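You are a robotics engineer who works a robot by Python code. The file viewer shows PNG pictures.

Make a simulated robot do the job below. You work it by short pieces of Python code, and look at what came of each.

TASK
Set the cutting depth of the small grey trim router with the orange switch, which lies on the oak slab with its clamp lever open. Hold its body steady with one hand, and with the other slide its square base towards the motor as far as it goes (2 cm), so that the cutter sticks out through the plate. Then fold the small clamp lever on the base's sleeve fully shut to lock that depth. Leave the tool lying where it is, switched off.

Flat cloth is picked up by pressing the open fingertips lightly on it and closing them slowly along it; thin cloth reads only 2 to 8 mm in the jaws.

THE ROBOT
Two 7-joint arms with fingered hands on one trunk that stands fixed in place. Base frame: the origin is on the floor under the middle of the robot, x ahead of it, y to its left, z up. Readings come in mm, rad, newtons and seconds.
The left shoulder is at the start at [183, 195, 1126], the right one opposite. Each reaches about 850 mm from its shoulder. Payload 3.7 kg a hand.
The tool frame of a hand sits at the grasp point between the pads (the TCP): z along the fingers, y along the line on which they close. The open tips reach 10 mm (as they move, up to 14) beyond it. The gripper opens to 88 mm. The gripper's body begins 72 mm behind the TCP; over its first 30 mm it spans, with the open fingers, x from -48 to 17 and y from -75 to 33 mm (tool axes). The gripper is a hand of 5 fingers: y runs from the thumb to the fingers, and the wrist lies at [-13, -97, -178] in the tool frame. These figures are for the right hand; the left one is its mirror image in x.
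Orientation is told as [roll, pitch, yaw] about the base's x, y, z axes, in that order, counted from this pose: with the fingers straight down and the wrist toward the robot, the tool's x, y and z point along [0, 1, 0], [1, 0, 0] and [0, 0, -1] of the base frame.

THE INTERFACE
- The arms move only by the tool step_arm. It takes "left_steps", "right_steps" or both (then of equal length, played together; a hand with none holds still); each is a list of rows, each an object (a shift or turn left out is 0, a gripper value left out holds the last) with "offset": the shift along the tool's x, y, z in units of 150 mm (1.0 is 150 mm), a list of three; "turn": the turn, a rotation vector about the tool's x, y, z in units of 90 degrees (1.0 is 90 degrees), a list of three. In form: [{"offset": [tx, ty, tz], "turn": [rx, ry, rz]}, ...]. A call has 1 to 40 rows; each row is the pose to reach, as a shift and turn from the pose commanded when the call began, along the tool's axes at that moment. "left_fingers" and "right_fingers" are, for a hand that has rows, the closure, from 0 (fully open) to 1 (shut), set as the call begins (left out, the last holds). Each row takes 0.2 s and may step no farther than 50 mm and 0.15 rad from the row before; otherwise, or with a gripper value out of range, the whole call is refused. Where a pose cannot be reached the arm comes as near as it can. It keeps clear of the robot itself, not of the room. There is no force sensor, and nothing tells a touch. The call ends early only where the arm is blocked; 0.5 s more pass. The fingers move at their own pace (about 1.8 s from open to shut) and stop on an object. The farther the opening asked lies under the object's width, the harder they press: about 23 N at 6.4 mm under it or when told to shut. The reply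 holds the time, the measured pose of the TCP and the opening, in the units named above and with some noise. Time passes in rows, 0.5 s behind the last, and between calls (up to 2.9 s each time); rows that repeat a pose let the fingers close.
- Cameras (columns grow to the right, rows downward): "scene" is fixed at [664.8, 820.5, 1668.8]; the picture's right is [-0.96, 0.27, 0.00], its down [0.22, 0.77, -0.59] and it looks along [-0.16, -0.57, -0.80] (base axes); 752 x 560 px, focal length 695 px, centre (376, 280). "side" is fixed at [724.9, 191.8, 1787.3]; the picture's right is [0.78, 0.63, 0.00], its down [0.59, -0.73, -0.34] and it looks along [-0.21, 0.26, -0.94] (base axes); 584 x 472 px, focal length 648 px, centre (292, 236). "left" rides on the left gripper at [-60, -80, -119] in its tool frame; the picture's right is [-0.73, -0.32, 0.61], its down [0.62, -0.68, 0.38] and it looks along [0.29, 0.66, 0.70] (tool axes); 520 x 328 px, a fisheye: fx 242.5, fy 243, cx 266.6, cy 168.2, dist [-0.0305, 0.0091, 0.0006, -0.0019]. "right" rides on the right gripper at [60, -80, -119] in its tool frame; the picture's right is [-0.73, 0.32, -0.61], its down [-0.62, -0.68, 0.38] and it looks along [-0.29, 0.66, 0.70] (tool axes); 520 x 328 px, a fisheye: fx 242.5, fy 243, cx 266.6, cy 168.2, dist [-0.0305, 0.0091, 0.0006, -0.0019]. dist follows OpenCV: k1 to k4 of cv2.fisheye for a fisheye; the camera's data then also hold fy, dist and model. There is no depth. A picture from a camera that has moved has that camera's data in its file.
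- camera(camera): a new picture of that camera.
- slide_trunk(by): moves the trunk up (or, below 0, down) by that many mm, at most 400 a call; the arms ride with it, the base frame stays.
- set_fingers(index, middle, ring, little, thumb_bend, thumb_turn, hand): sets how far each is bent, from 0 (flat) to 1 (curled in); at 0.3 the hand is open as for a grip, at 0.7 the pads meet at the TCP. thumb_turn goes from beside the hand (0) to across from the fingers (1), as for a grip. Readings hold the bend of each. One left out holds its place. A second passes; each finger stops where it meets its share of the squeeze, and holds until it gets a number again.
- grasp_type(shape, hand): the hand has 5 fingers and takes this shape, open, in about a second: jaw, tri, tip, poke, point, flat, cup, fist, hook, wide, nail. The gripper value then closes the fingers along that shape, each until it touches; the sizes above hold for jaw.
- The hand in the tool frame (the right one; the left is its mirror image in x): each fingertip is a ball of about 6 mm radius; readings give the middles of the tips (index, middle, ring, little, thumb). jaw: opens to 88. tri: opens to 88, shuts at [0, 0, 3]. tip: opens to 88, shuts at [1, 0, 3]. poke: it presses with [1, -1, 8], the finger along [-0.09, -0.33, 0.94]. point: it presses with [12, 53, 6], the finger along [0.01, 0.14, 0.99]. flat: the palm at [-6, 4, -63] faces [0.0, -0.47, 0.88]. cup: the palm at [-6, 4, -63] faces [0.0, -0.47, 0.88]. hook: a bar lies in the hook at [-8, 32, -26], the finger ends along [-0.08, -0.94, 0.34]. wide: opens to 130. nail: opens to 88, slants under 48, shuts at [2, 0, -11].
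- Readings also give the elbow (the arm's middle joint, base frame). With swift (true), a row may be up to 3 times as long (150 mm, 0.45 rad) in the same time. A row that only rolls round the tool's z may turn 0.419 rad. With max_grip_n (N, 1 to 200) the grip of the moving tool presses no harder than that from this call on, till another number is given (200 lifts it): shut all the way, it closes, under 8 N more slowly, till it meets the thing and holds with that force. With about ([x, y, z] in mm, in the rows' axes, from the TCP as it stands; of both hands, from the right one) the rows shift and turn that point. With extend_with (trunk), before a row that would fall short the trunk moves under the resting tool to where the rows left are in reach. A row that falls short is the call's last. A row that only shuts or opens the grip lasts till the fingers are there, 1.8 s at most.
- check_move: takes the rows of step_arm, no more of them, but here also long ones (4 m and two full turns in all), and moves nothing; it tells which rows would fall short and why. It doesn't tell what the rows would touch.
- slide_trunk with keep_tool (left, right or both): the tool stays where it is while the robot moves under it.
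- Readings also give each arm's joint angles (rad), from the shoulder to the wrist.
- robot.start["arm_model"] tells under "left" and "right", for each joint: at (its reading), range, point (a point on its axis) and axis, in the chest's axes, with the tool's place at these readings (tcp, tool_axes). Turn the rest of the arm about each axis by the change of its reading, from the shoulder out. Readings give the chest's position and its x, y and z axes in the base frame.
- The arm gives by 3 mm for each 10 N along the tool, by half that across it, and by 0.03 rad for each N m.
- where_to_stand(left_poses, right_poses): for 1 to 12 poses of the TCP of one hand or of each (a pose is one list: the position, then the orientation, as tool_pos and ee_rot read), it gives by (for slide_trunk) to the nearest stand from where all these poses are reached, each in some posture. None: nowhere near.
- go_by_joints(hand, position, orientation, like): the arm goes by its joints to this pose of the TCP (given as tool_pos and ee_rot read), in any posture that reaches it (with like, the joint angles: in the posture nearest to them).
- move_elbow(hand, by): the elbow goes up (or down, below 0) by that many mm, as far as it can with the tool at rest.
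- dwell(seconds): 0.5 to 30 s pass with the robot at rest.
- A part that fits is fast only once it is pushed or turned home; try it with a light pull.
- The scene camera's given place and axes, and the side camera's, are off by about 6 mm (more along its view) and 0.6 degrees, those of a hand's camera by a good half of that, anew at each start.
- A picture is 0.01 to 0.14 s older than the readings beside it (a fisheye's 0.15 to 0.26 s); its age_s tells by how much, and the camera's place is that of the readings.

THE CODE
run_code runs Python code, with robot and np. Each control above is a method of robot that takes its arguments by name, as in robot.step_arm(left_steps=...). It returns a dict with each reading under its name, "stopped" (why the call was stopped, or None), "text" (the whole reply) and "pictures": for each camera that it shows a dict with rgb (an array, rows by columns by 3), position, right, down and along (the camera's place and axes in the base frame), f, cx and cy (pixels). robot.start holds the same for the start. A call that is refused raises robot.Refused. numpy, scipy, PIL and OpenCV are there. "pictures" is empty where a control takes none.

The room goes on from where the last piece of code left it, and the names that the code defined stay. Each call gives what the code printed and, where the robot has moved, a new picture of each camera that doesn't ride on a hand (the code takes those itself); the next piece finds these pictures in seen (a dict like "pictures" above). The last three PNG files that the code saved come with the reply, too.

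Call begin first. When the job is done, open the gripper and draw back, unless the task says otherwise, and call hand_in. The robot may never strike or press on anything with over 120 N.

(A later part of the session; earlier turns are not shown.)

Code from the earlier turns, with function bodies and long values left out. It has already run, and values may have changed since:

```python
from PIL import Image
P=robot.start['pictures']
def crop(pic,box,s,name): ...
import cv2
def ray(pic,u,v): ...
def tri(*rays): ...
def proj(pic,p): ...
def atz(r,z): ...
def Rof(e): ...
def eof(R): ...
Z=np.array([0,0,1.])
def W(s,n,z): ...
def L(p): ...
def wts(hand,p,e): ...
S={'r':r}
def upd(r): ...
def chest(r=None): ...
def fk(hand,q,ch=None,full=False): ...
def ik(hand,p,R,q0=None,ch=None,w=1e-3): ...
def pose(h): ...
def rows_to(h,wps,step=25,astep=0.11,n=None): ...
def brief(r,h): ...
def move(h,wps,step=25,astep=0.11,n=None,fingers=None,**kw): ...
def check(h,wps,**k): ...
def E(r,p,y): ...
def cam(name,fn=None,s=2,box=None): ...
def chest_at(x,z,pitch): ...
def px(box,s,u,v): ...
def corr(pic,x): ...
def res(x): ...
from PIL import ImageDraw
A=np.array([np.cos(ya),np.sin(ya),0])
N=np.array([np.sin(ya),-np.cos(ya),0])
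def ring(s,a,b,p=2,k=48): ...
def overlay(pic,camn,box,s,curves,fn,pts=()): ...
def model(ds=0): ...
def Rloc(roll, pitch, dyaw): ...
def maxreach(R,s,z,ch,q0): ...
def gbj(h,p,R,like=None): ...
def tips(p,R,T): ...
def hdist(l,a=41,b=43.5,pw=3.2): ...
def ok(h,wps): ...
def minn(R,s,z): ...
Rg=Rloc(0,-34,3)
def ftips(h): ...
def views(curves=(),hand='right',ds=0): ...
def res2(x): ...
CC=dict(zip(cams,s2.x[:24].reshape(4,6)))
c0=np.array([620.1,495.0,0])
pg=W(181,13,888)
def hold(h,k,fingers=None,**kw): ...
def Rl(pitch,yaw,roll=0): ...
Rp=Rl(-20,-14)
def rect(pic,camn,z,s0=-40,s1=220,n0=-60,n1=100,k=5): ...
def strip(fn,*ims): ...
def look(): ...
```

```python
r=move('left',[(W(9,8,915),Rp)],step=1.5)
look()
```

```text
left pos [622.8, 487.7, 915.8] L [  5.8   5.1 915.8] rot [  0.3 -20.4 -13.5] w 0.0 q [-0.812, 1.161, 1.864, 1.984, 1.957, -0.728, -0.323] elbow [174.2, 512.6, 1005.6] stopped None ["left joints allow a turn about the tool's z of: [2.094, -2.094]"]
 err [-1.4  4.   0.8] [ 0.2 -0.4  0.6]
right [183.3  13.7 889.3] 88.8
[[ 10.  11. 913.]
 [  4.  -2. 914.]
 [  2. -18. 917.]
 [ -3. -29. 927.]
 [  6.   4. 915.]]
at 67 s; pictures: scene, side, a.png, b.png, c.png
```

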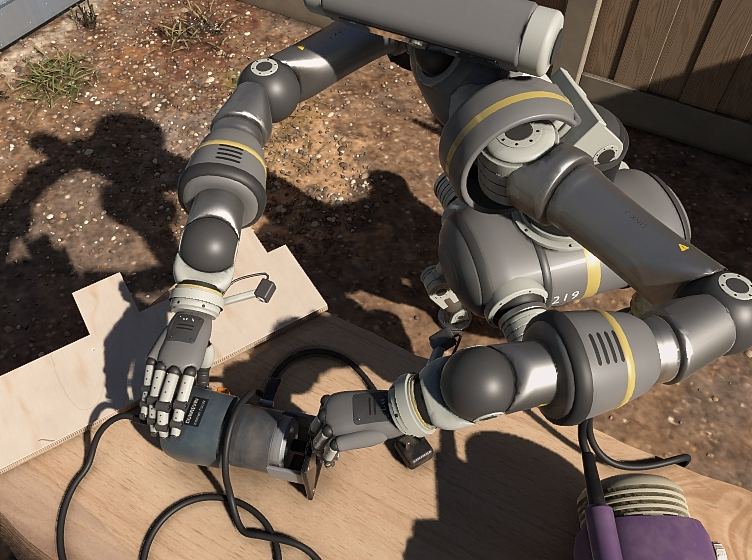

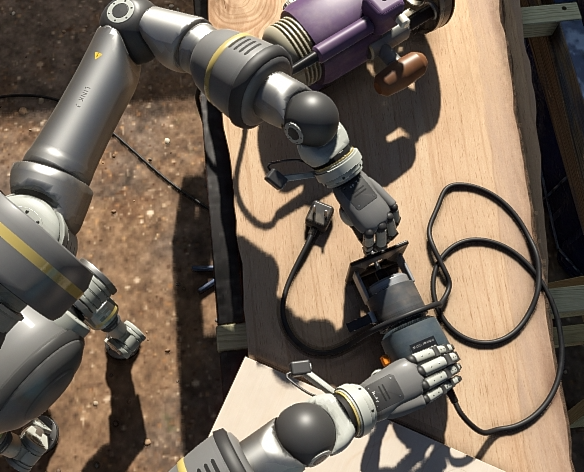

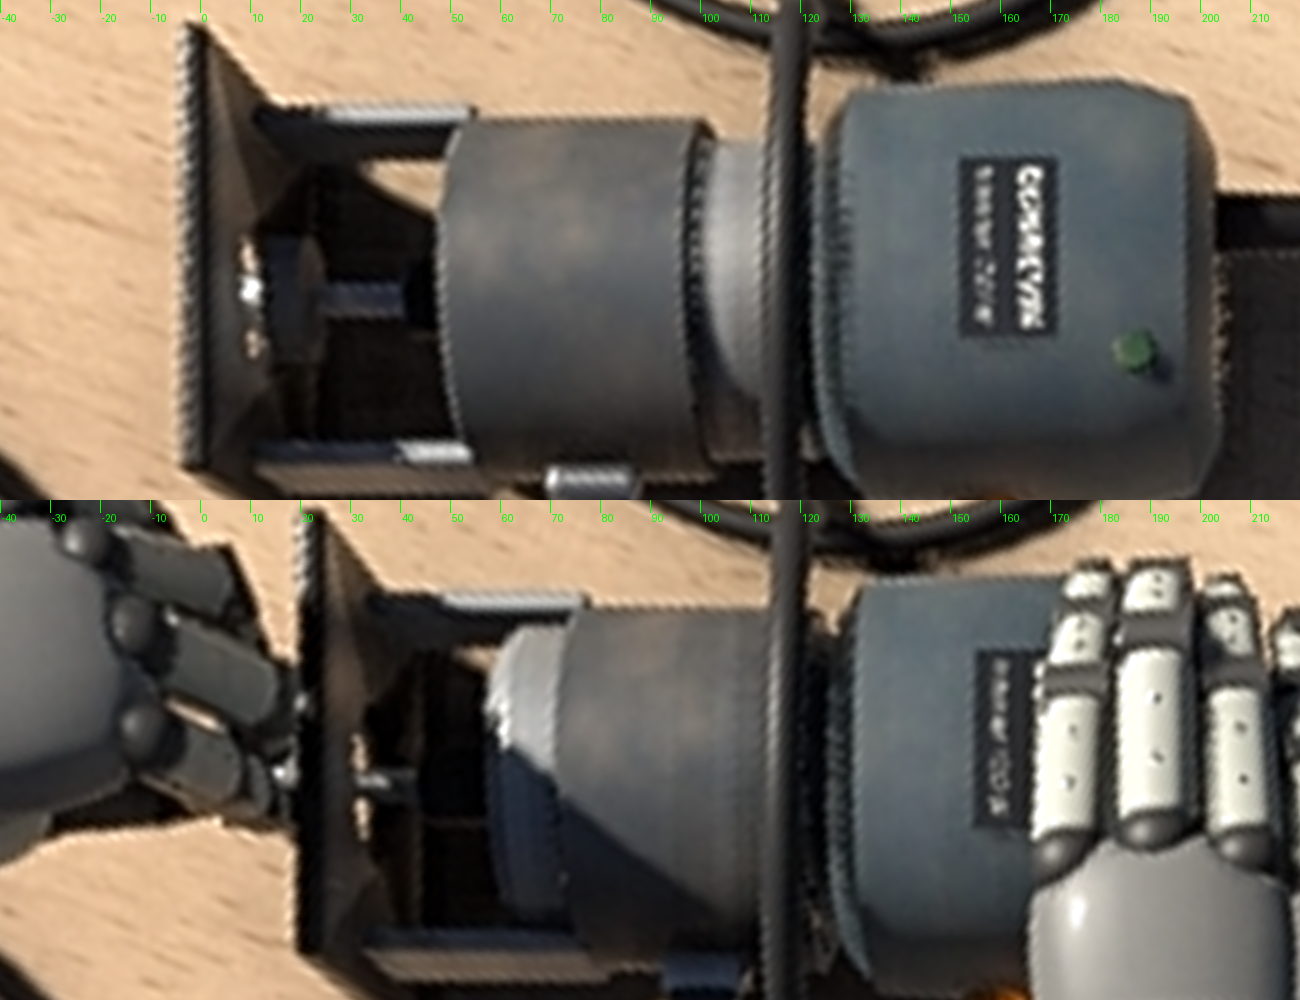

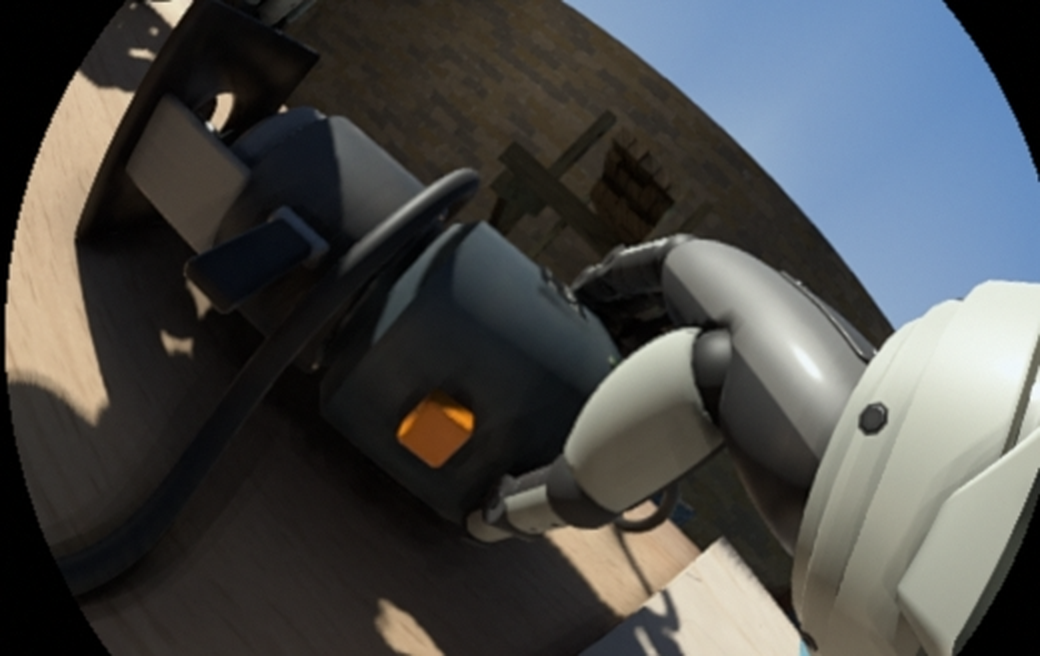

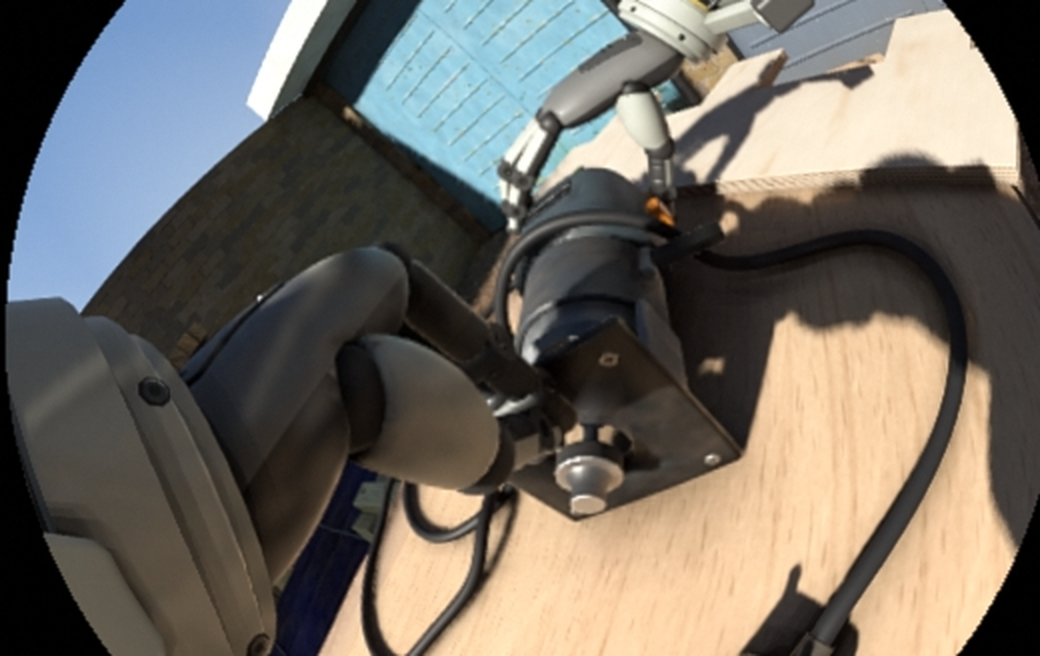

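```python
r=move('left',[(W(-5,8,917),Rp)],step=3)
r=move('left',[(W(-20,8,935),Rp),(W(-20,20,1000),Rp)],step=12)
look()
pr4=cam('right');pl4=cam('left');sd4=cam('side');sc4=cam('scene')
crop(pr4,(60,70,220,200),8,'b.png')
```

```text
left pos [613.2, 492.5, 916.9] L [ -4.9   5.5 916.9] rot [  0.2 -20.2 -13.9] w 0.0 q [-0.791, 1.136, 1.85, 1.986, 1.988, -0.747, -0.363] elbow [165.2, 508.1, 1004.8] stopped None ["left joints allow a turn about the tool's z of: [2.094, -2.094]"]
 err [ 1.3  2.2 -0.1] [ 0.2 -0.3  0.2]
left pos [592.9, 488.7, 1001.2] L [ -21.    18.4 1001.2] rot [  0.2 -20.2 -13.9] w 0.0 q [-0.773, 1.154, 2.108, 1.944, 2.012, -0.993, -0.257] elbow [166.2, 511.0, 1007.4] stopped None ["left joints allow a turn about the tool's z of: [1.571, -1.396]"]
 err [-0.1  1.8  1.2] [ 0.2 -0.3  0.2]
right [181.3  13.7 888.6] 88.3
[[ -16.   24.  999.]
 [ -21.   13.  999.]
 [ -25.   -4. 1002.]
 [ -30.  -16. 1012.]
 [ -21.   18. 1000.]]
at 71 s; pictures: scene, side, a.png, c.png, b.png
```

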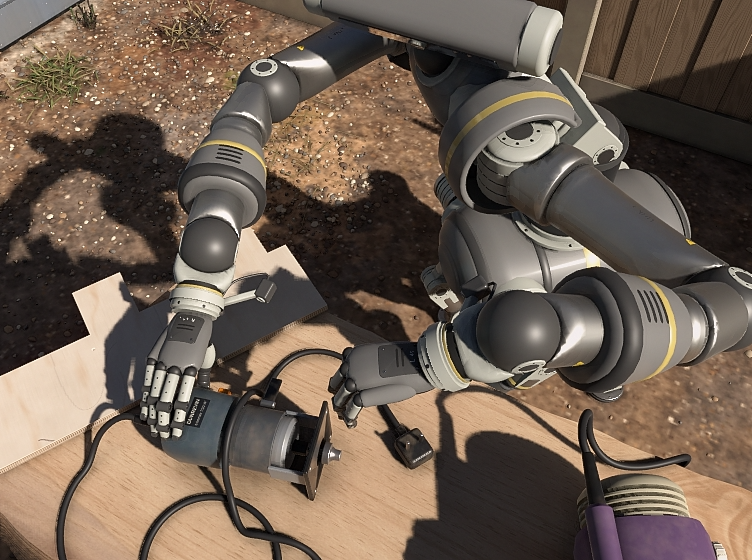

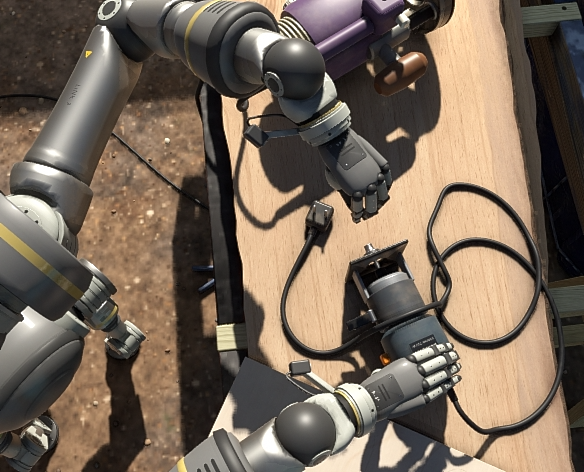

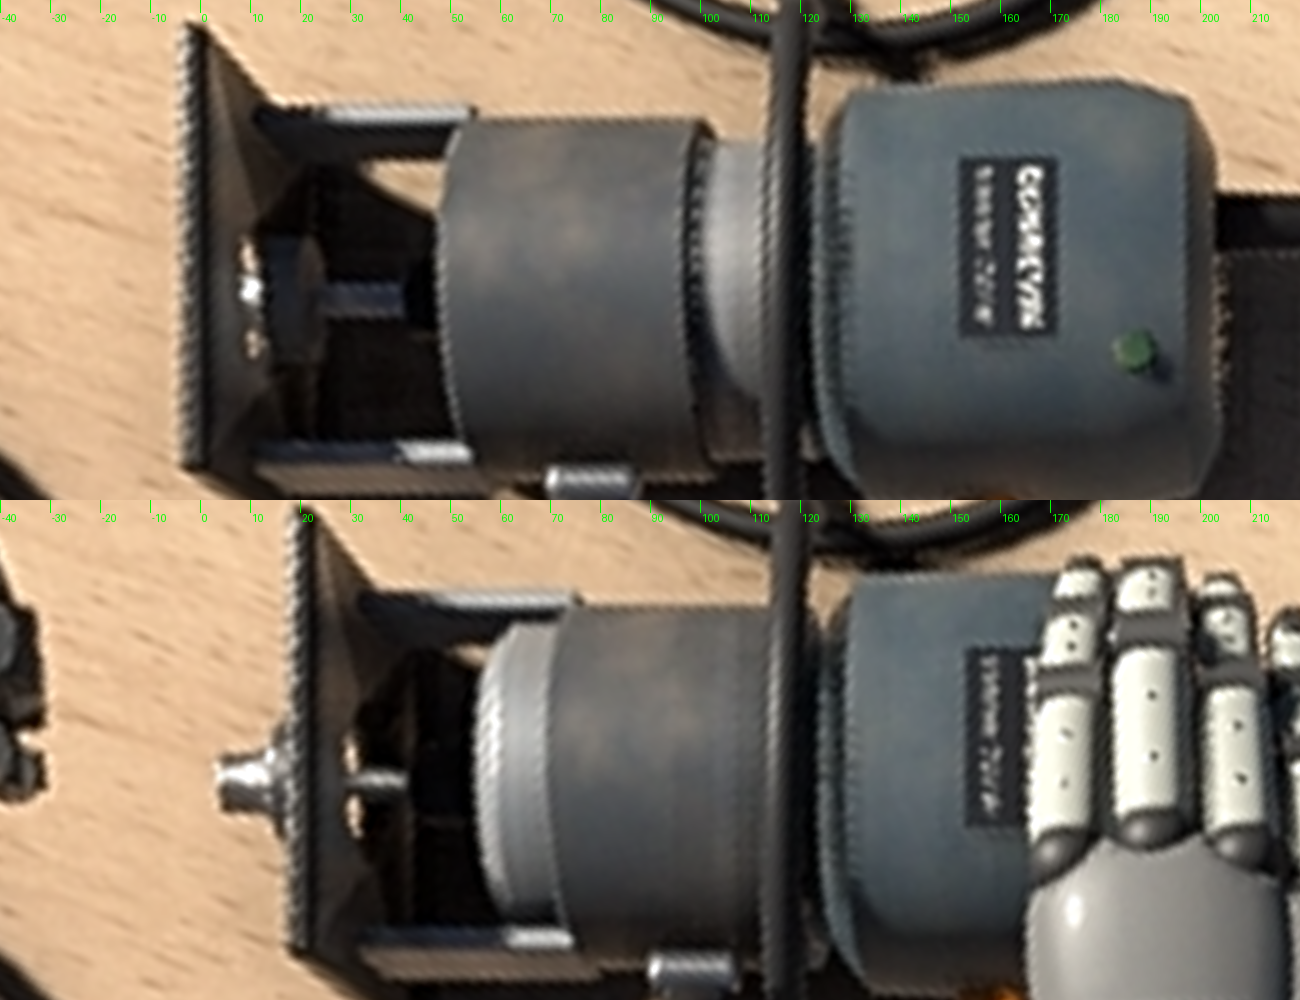

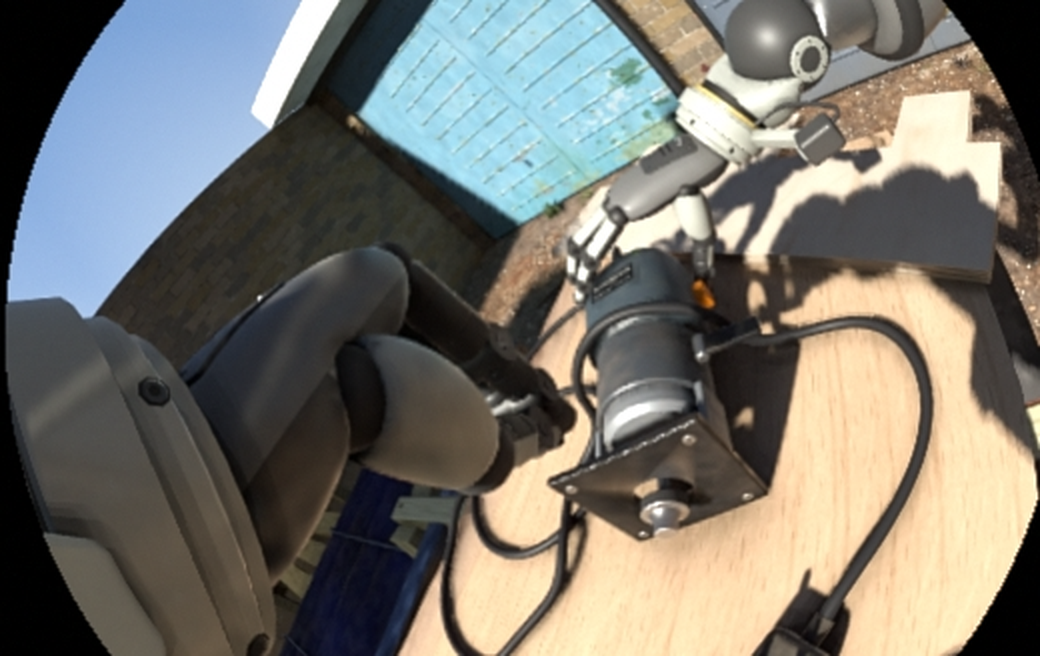

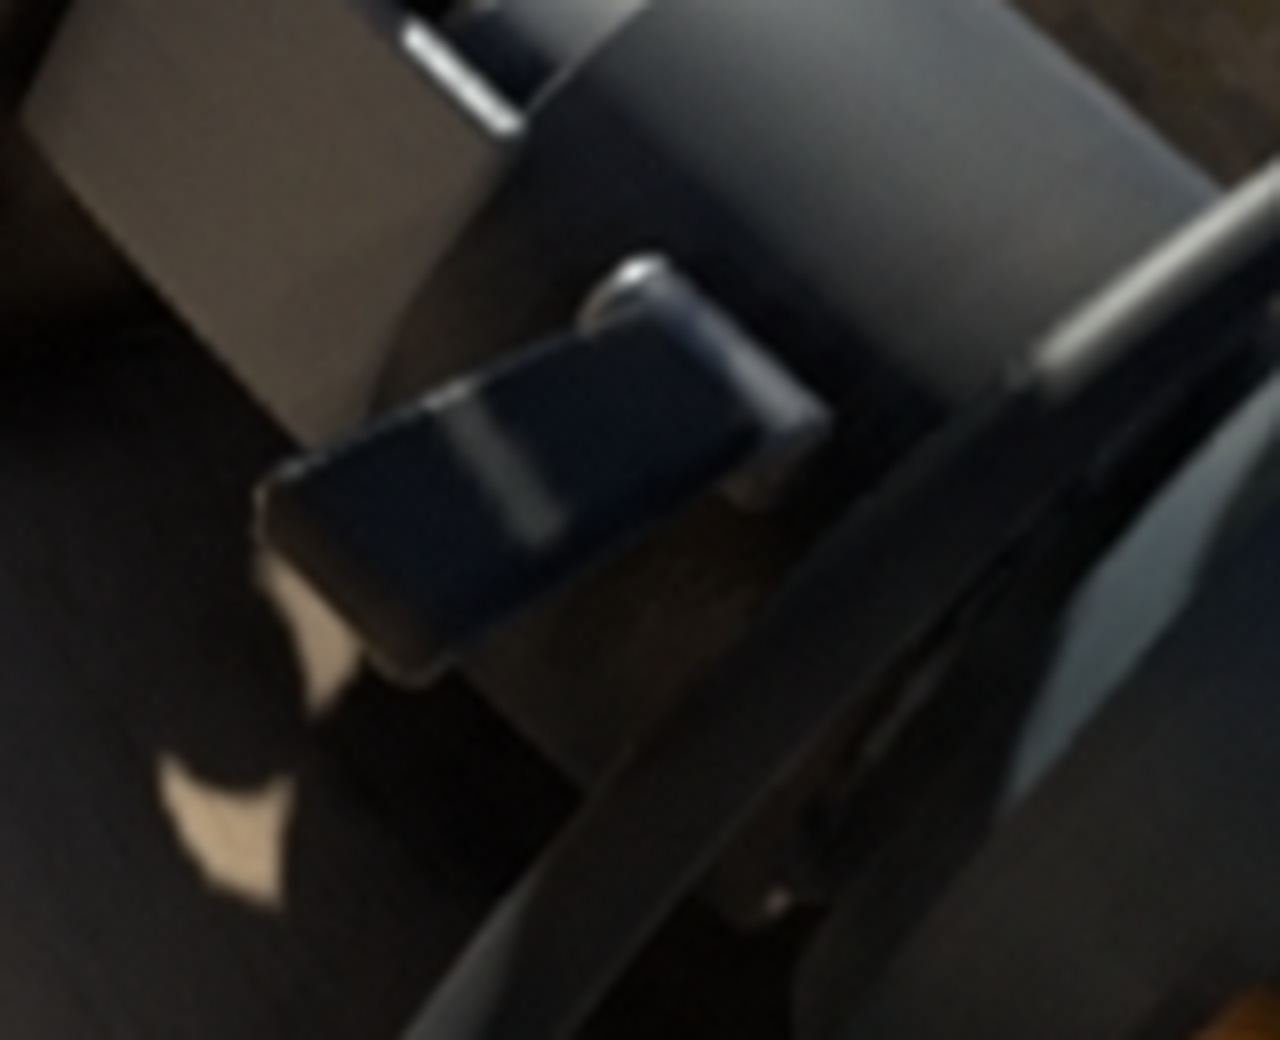

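```python
r=hold('right',6,0.15)
r=hold('right',3,0.0)
r=move('right',[(pg+[0,0,75]+14*N,Rg)],step=12)
r=move('right',[(W(260,200,1040),Rg)],step=25)
look()
```

```text
right pos [774.1, 397.6, 887.8] L [181.8  12.7 887.8] rot [  0.1 -34.   64.8] w 111.4 q [2.463, -0.361, -1.562, 0.871, 1.285, -0.353, 0.291] elbow [575.9, -46.2, 981.3] stopped None ["right joints allow a turn about the tool's z of: [0.0, 0.0]"]
[0.22, 0.22, 0.21, 0.14, 0.0, 1.0]
[[174. -36. 927.]
 [189. -35. 925.]
 [202. -36. 927.]
 [216. -23. 940.]
 [185.  67. 858.]]
right pos [774.1, 397.6, 887.8] L [181.8  12.7 887.8] rot [  0.1 -34.   64.8] w 129.9 q [2.463, -0.361, -1.562, 0.871, 1.285, -0.353, 0.291] elbow [575.9, -46.2, 981.3] stopped None ["right joints allow a turn about the tool's z of: [0.0, 0.0]"]
[0.13, 0.15, 0.12, 0.0, 0.0, 1.0]
[[174. -38. 938.]
 [188. -40. 937.]
 [202. -41. 940.]
 [218. -25. 949.]
 [185.  79. 858.]]
right pos [766.8, 384.0, 963.3] L [181.8  28.2 963.3] rot [  0.1 -34.   64.8] w 130.0 q [2.574, -0.309, -1.461, 0.953, 1.319, -0.476, 0.305] elbow [584.2, -65.7, 1019.6] stopped None ["right joints allow a turn about the tool's z of: [0.0, 0.0]"]
 err [ 0.1 -1.4  0.3] [0.1 0.  0.1]
right pos [753.1, 196.2, 1040.0] L [ 258.8  200.  1040. ] rot [  0.1 -34.   64.8] w 130.0 q [2.656, 0.267, -1.347, 1.587, 1.384, -0.641, 0.382] elbow [598.2, -253.4, 1046.4] stopped None ["right joints allow a turn about the tool's z of: [2.094, -1.571]"]
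 err [-1.1  0.6  0. ] [0.1 0.  0.1]
right [ 258.8  200.  1040. ] 130.0
[[ -14.   24.  998.]
 [ -19.   12.  998.]
 [ -22.   -5. 1001.]
 [ -27.  -16. 1011.]
 [ -18.   18.  999.]]
at 78 s; pictures: scene, side, a.png, b.png, c.png
```

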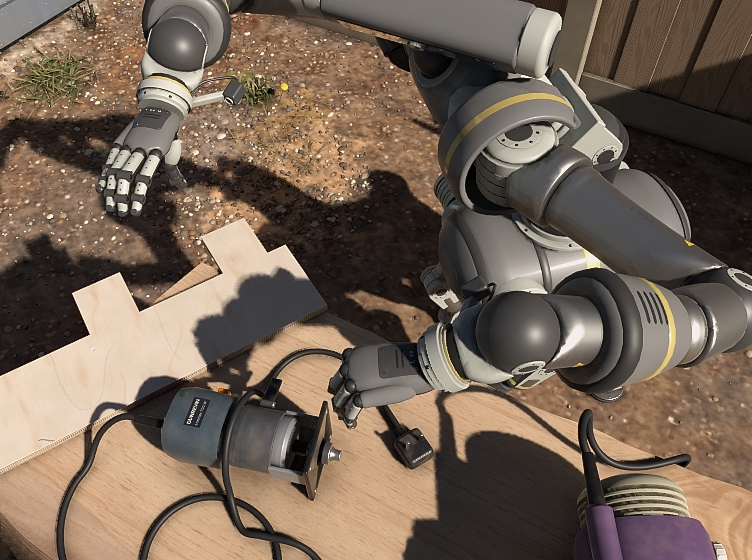

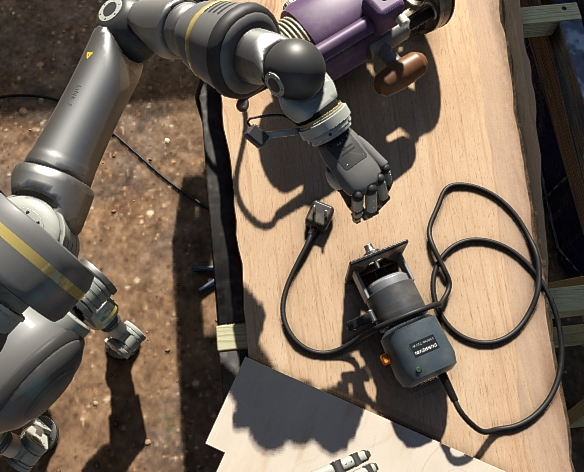

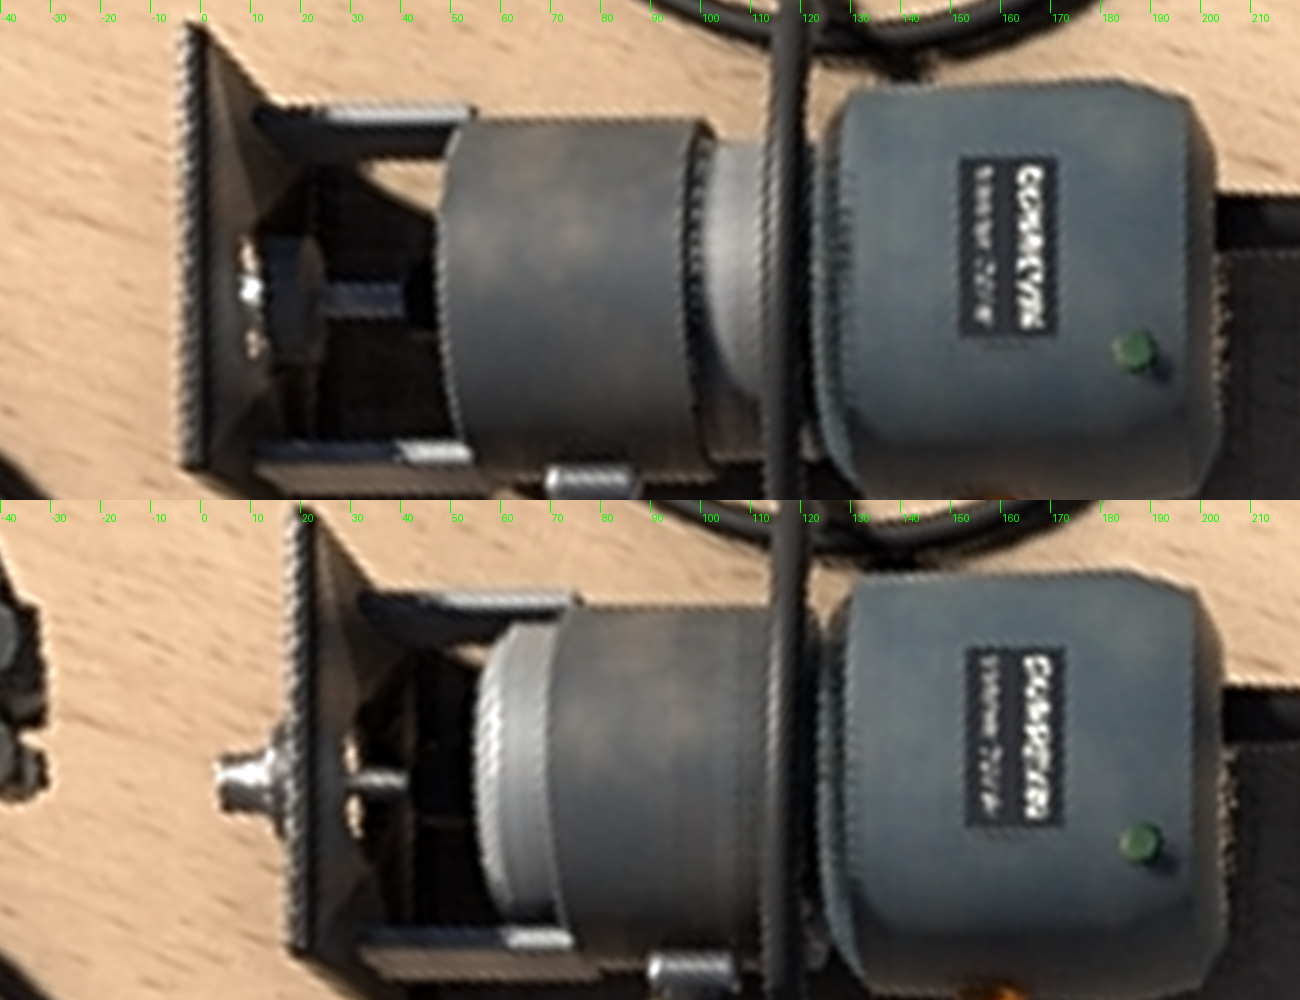

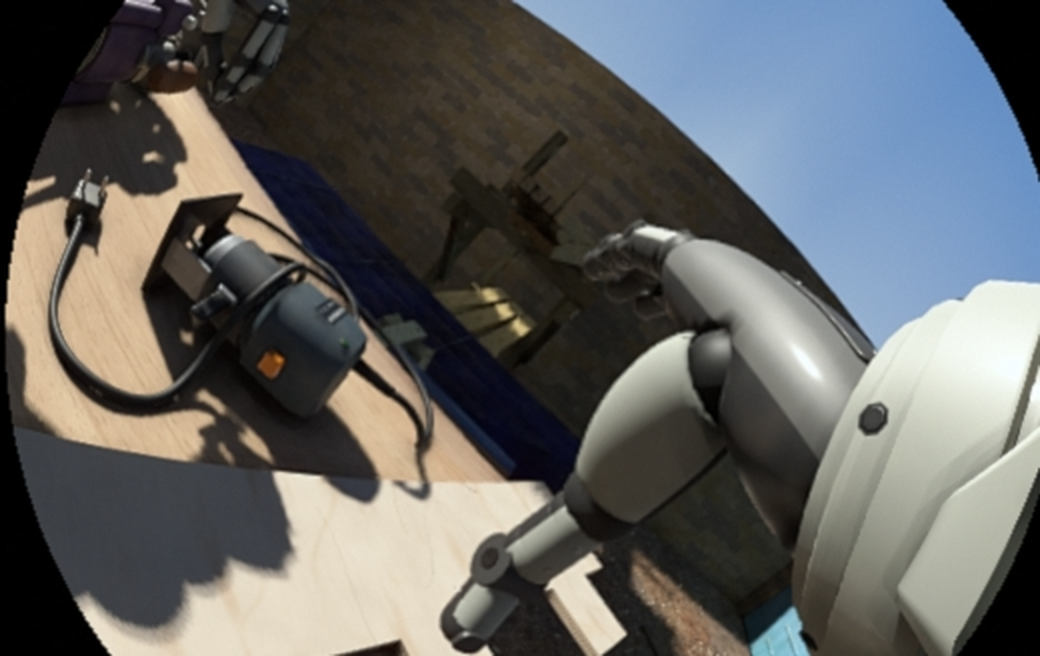

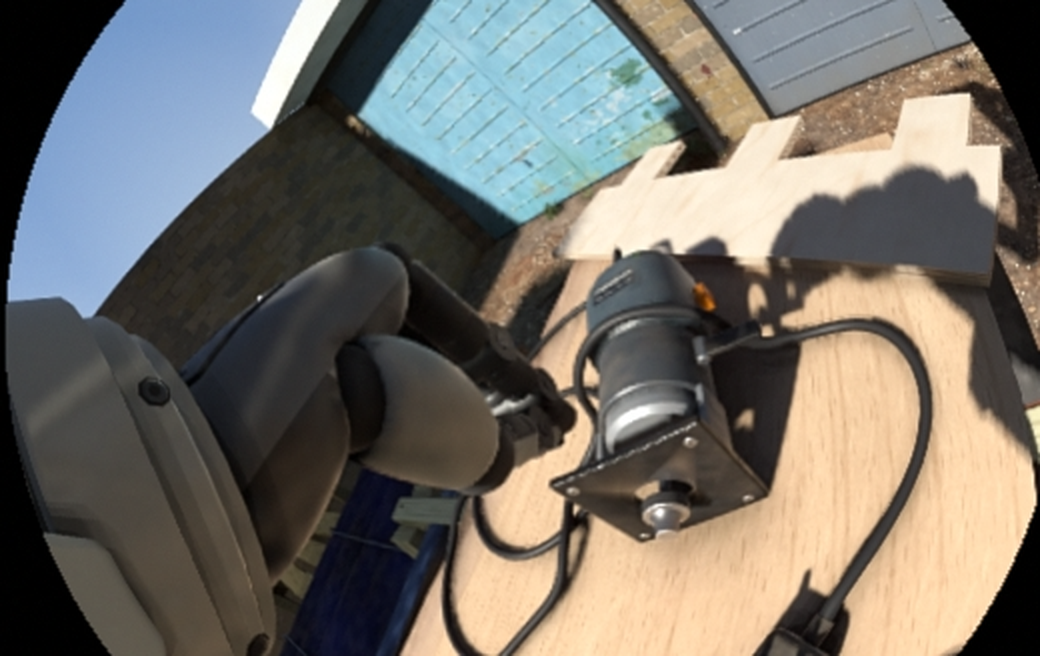

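```python
Rk=Rloc(0,-15,3)
ph=W(92,-3,1000)
q,e=ik('left',ph,Rk,w=1);print(q,e,np.array(fk('left',q,full=True)[2]).round(0))
print(ok('left',[(W(10,20,1030),Rp),(W(60,10,1030),Rk),(ph,Rk),(W(92,-3,880),Rk)]))
```

```text
[-0.228  1.887  1.57   1.932  0.878 -1.997  1.462] 0.02448199140200561 [[ 279.  125.  980.]
 [ 279.  195.  980.]
 [ 307.  290.  994.]
 [ 398.  502. 1037.]
 [ 484.  464. 1077.]
 [ 631.  333. 1147.]
 [ 650.  372. 1113.]]
(True, 'every row is in reach\nleft fingertips at the last pose, as now bent (base frame): [[711.0, 456.0, 876.0], [699.0, 459.0, 878.0], [684.0, 467.0, 880.0], [672.0, 472.0, 890.0], [704.0, 456.0, 880.0]]')
at 78 s; pictures: scene, side
```

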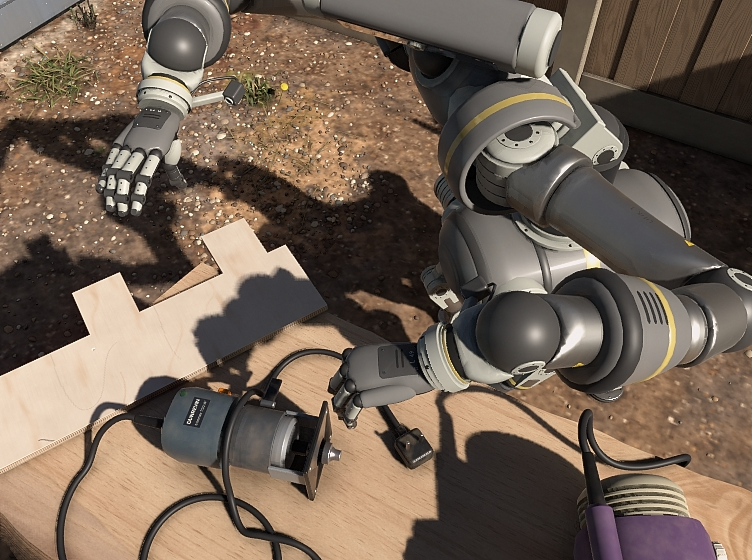

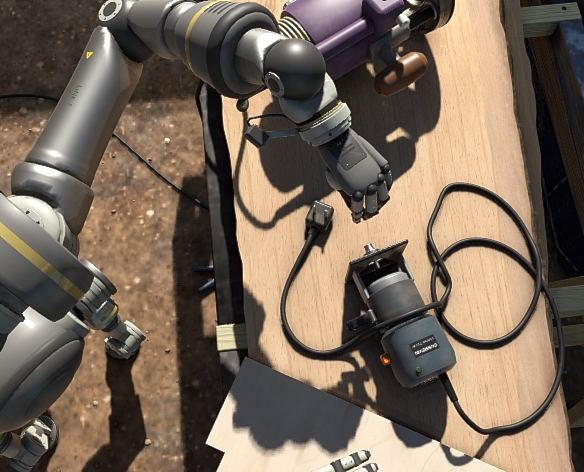

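```python
r=move('right',[(W(290,250,1040),Rg)],step=25)
r=upd(robot.grasp_type(shape='wide',hand='left'));print(r['left_fingertips'],r['left_bend'])
r=move('left',[(W(10,20,1020),Rp),(W(70,5,1010),Rk),(W(92,-3,960),Rk)],step=15)
print(np.array([L(t) for t in ftips('left')]).round(0))
def lever(th,s=95,H=(38.5,896.5)):
    d=np.array([np.sin(np.radians(th)),-np.cos(np.radians(th))]);e=np.array(H)+38*d
    return [[W(s-7,*H),W(s-7,*e),W(s+7,*e),W(s+7,*H),W(s-7,*H)]]
vv=views(lever(80),hand='left')
```

```text
right pos [755.6, 138.7, 1041.3] L [ 288.2  249.5 1041.3] rot [  0.  -33.9  64.9] w 130.0 q [2.62, 0.419, -1.299, 1.686, 1.471, -0.668, 0.281] elbow [586.1, -301.4, 1035.7] stopped None ["right joints allow a turn about the tool's z of: [2.967, -2.094]"]
 err [-1.3  1.3  1.3] [-0.1  0.1  0.2]
[[-4.5, 66.4, -9.2], [8.4, 66.0, -8.3], [24.1, 65.7, -10.1], [39.9, 60.7, -26.3], [1.3, -67.0, -9.0]] [0.18, 0.19, 0.17, 0.1, 0.0, 1.0]
left pos [703.6, 455.9, 958.4] L [ 92.1  -5.2 958.4] rot [ -0.2 -15.   64.9] w 129.0 q [-0.278, 1.852, 1.468, 1.977, 0.852, -1.913, 1.557] elbow [385.6, 501.0, 1031.2] stopped None ["left joints allow a turn about the tool's z of: [4.189, -1.745]"]
 err [ 1.1  1.9 -1.6] [-0.1 -0.1  0.1]
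[[  94.  -70.  988.]
 [  79.  -71.  988.]
 [  66.  -69.  991.]
 [  51.  -59. 1007.]
 [  96.   66.  953.]]
at 85 s; pictures: scene, side, a.png, b.png, c.png
```

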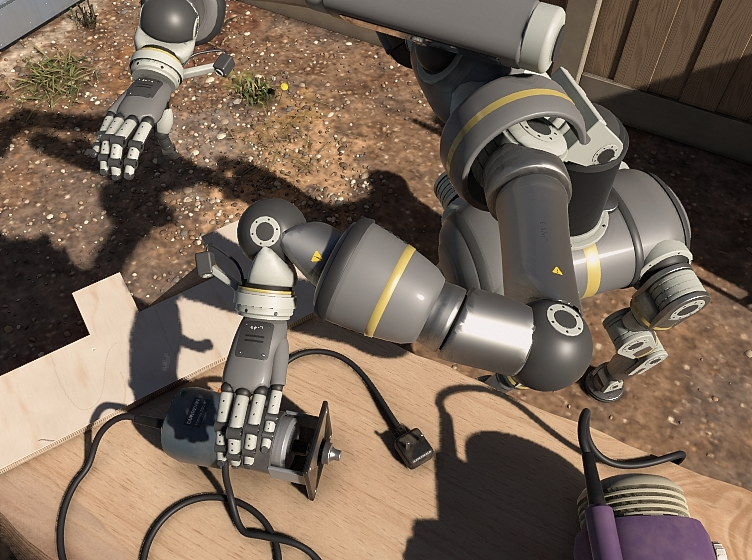

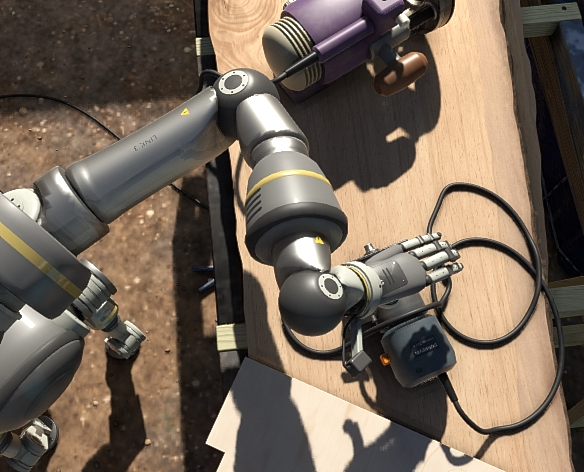

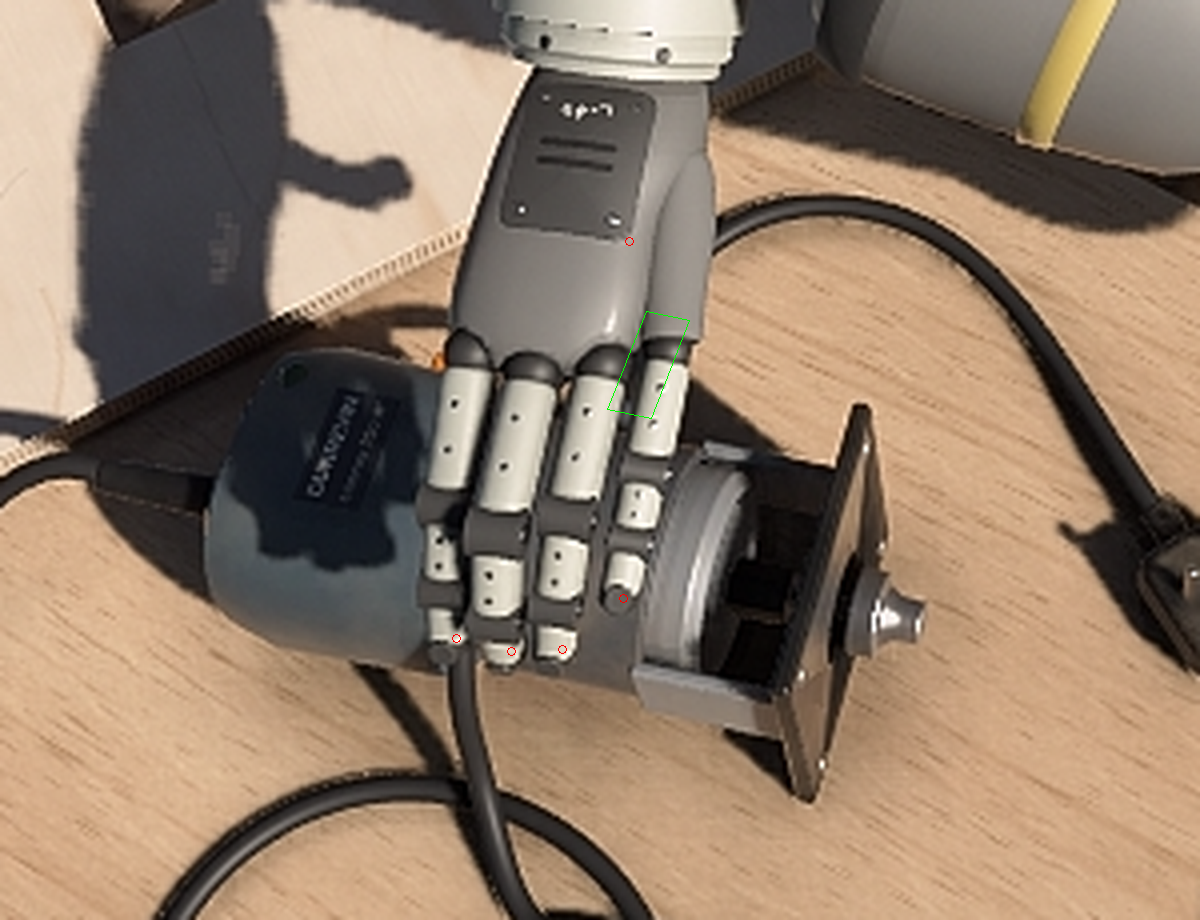

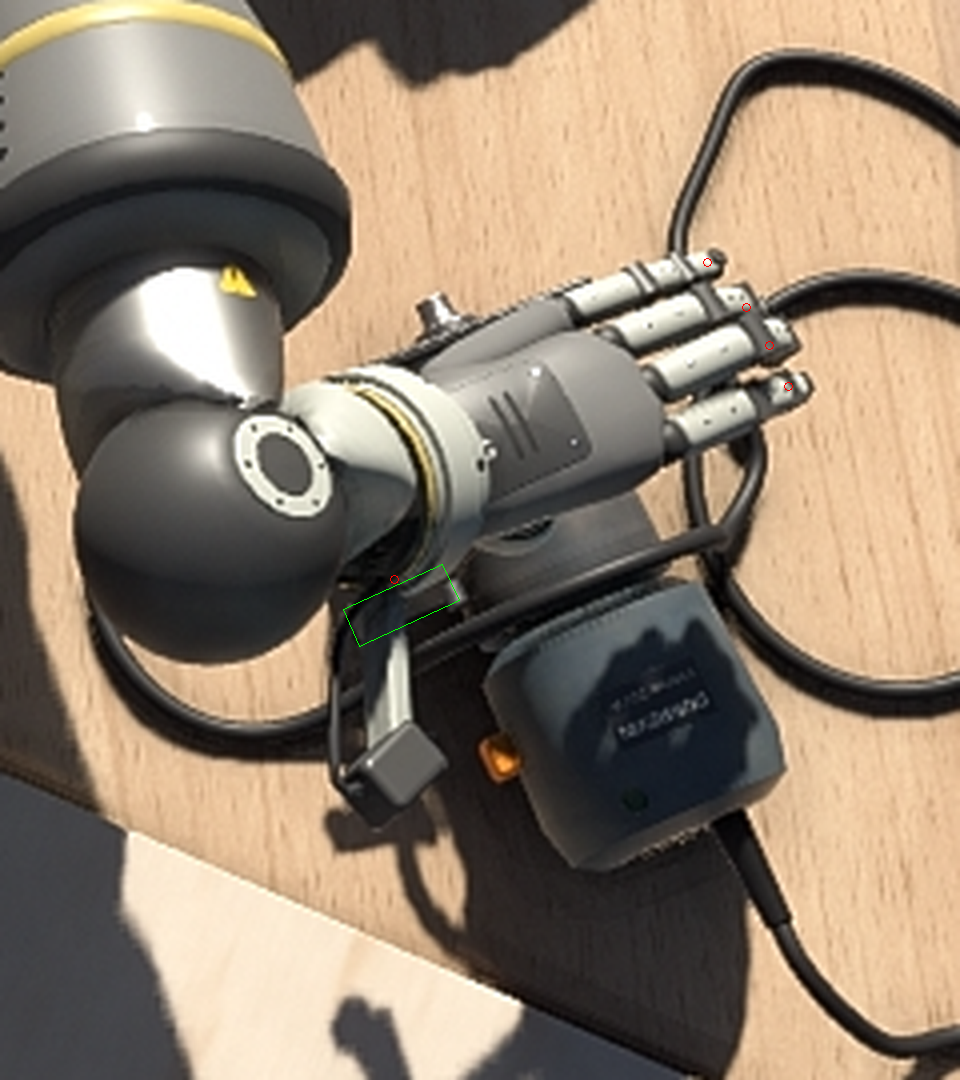

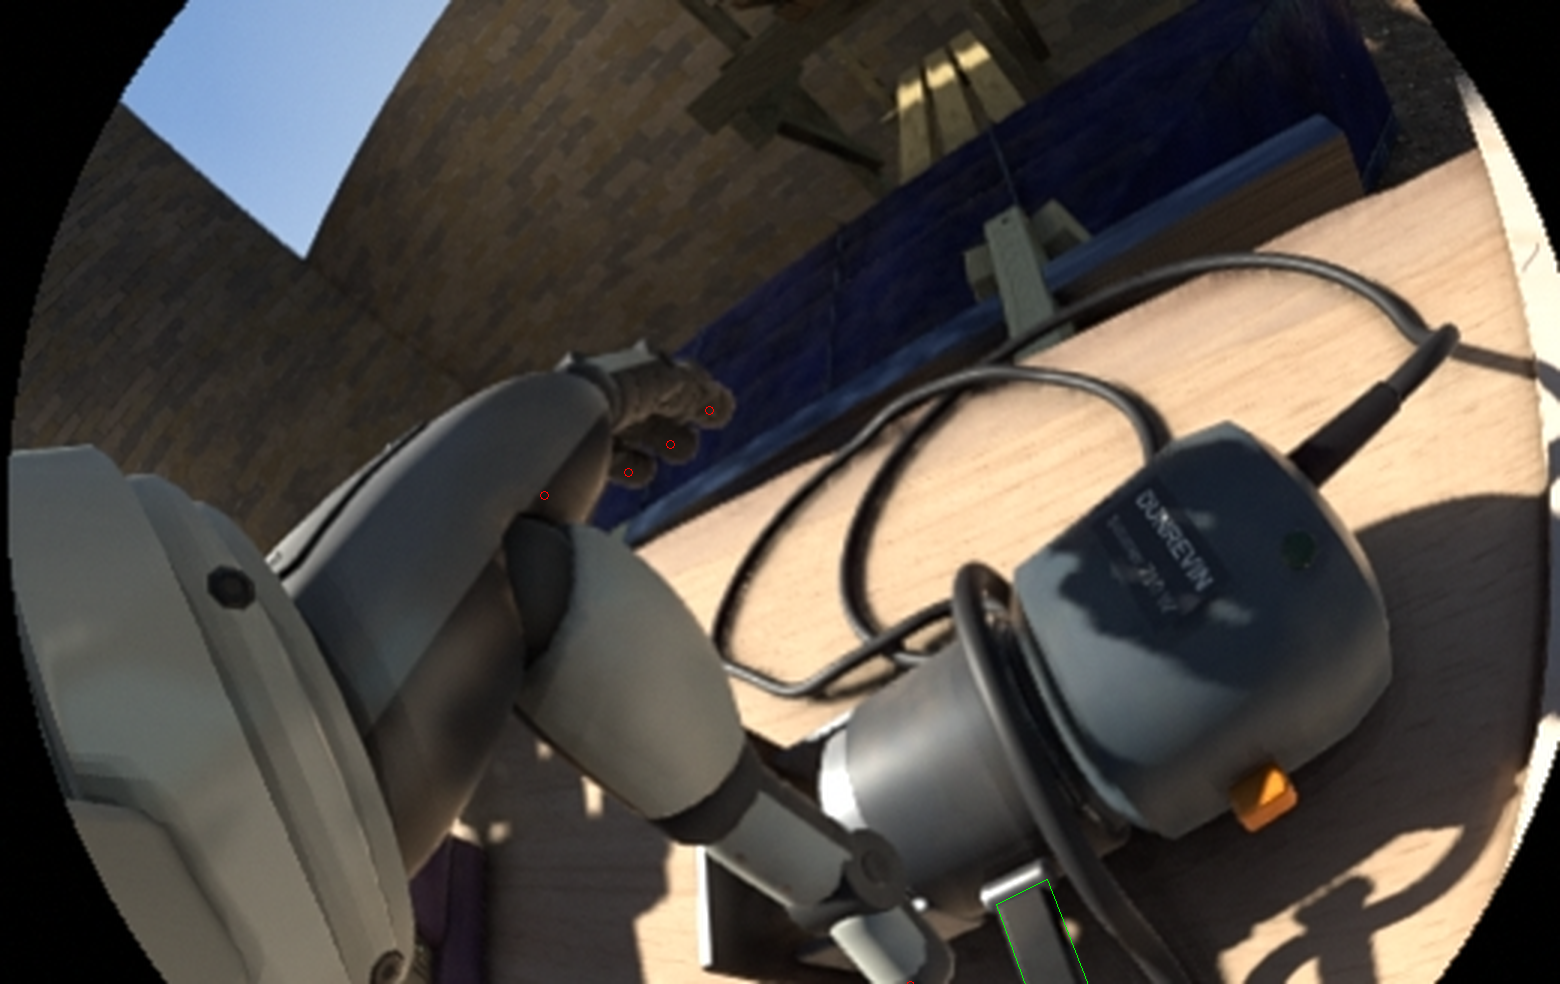

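```python
r=move('left',[(W(91,-2,912),Rk)],step=8)
print(np.array([L(t) for t in ftips('left')]).round(0))
vv=views(lever(80),hand='left')
a=Image.fromarray(P['scene']['rgb']).crop((540,380,752,560)).resize((848,720));b=Image.fromarray(vv[0]['rgb']).crop((540,380,752,560)).resize((848,720))
strip('b.png',a,b)
```

```text
left pos [702.2, 455.0, 911.2] L [ 91.3  -3.7 911.2] rot [ -0.3 -15.   64.9] w 129.0 q [-0.34, 1.819, 1.4, 2.03, 0.808, -1.848, 1.651] elbow [380.6, 510.6, 1019.9] stopped None ["left joints allow a turn about the tool's z of: [4.363, -1.396]"]
 err [ 1.   1.4 -0.8] [-0.2 -0.2  0.1]
[[ 93. -69. 940.]
 [ 78. -69. 941.]
 [ 65. -67. 944.]
 [ 50. -57. 960.]
 [ 95.  68. 906.]]
at 87 s; pictures: scene, side, a.png, c.png, b.png
```

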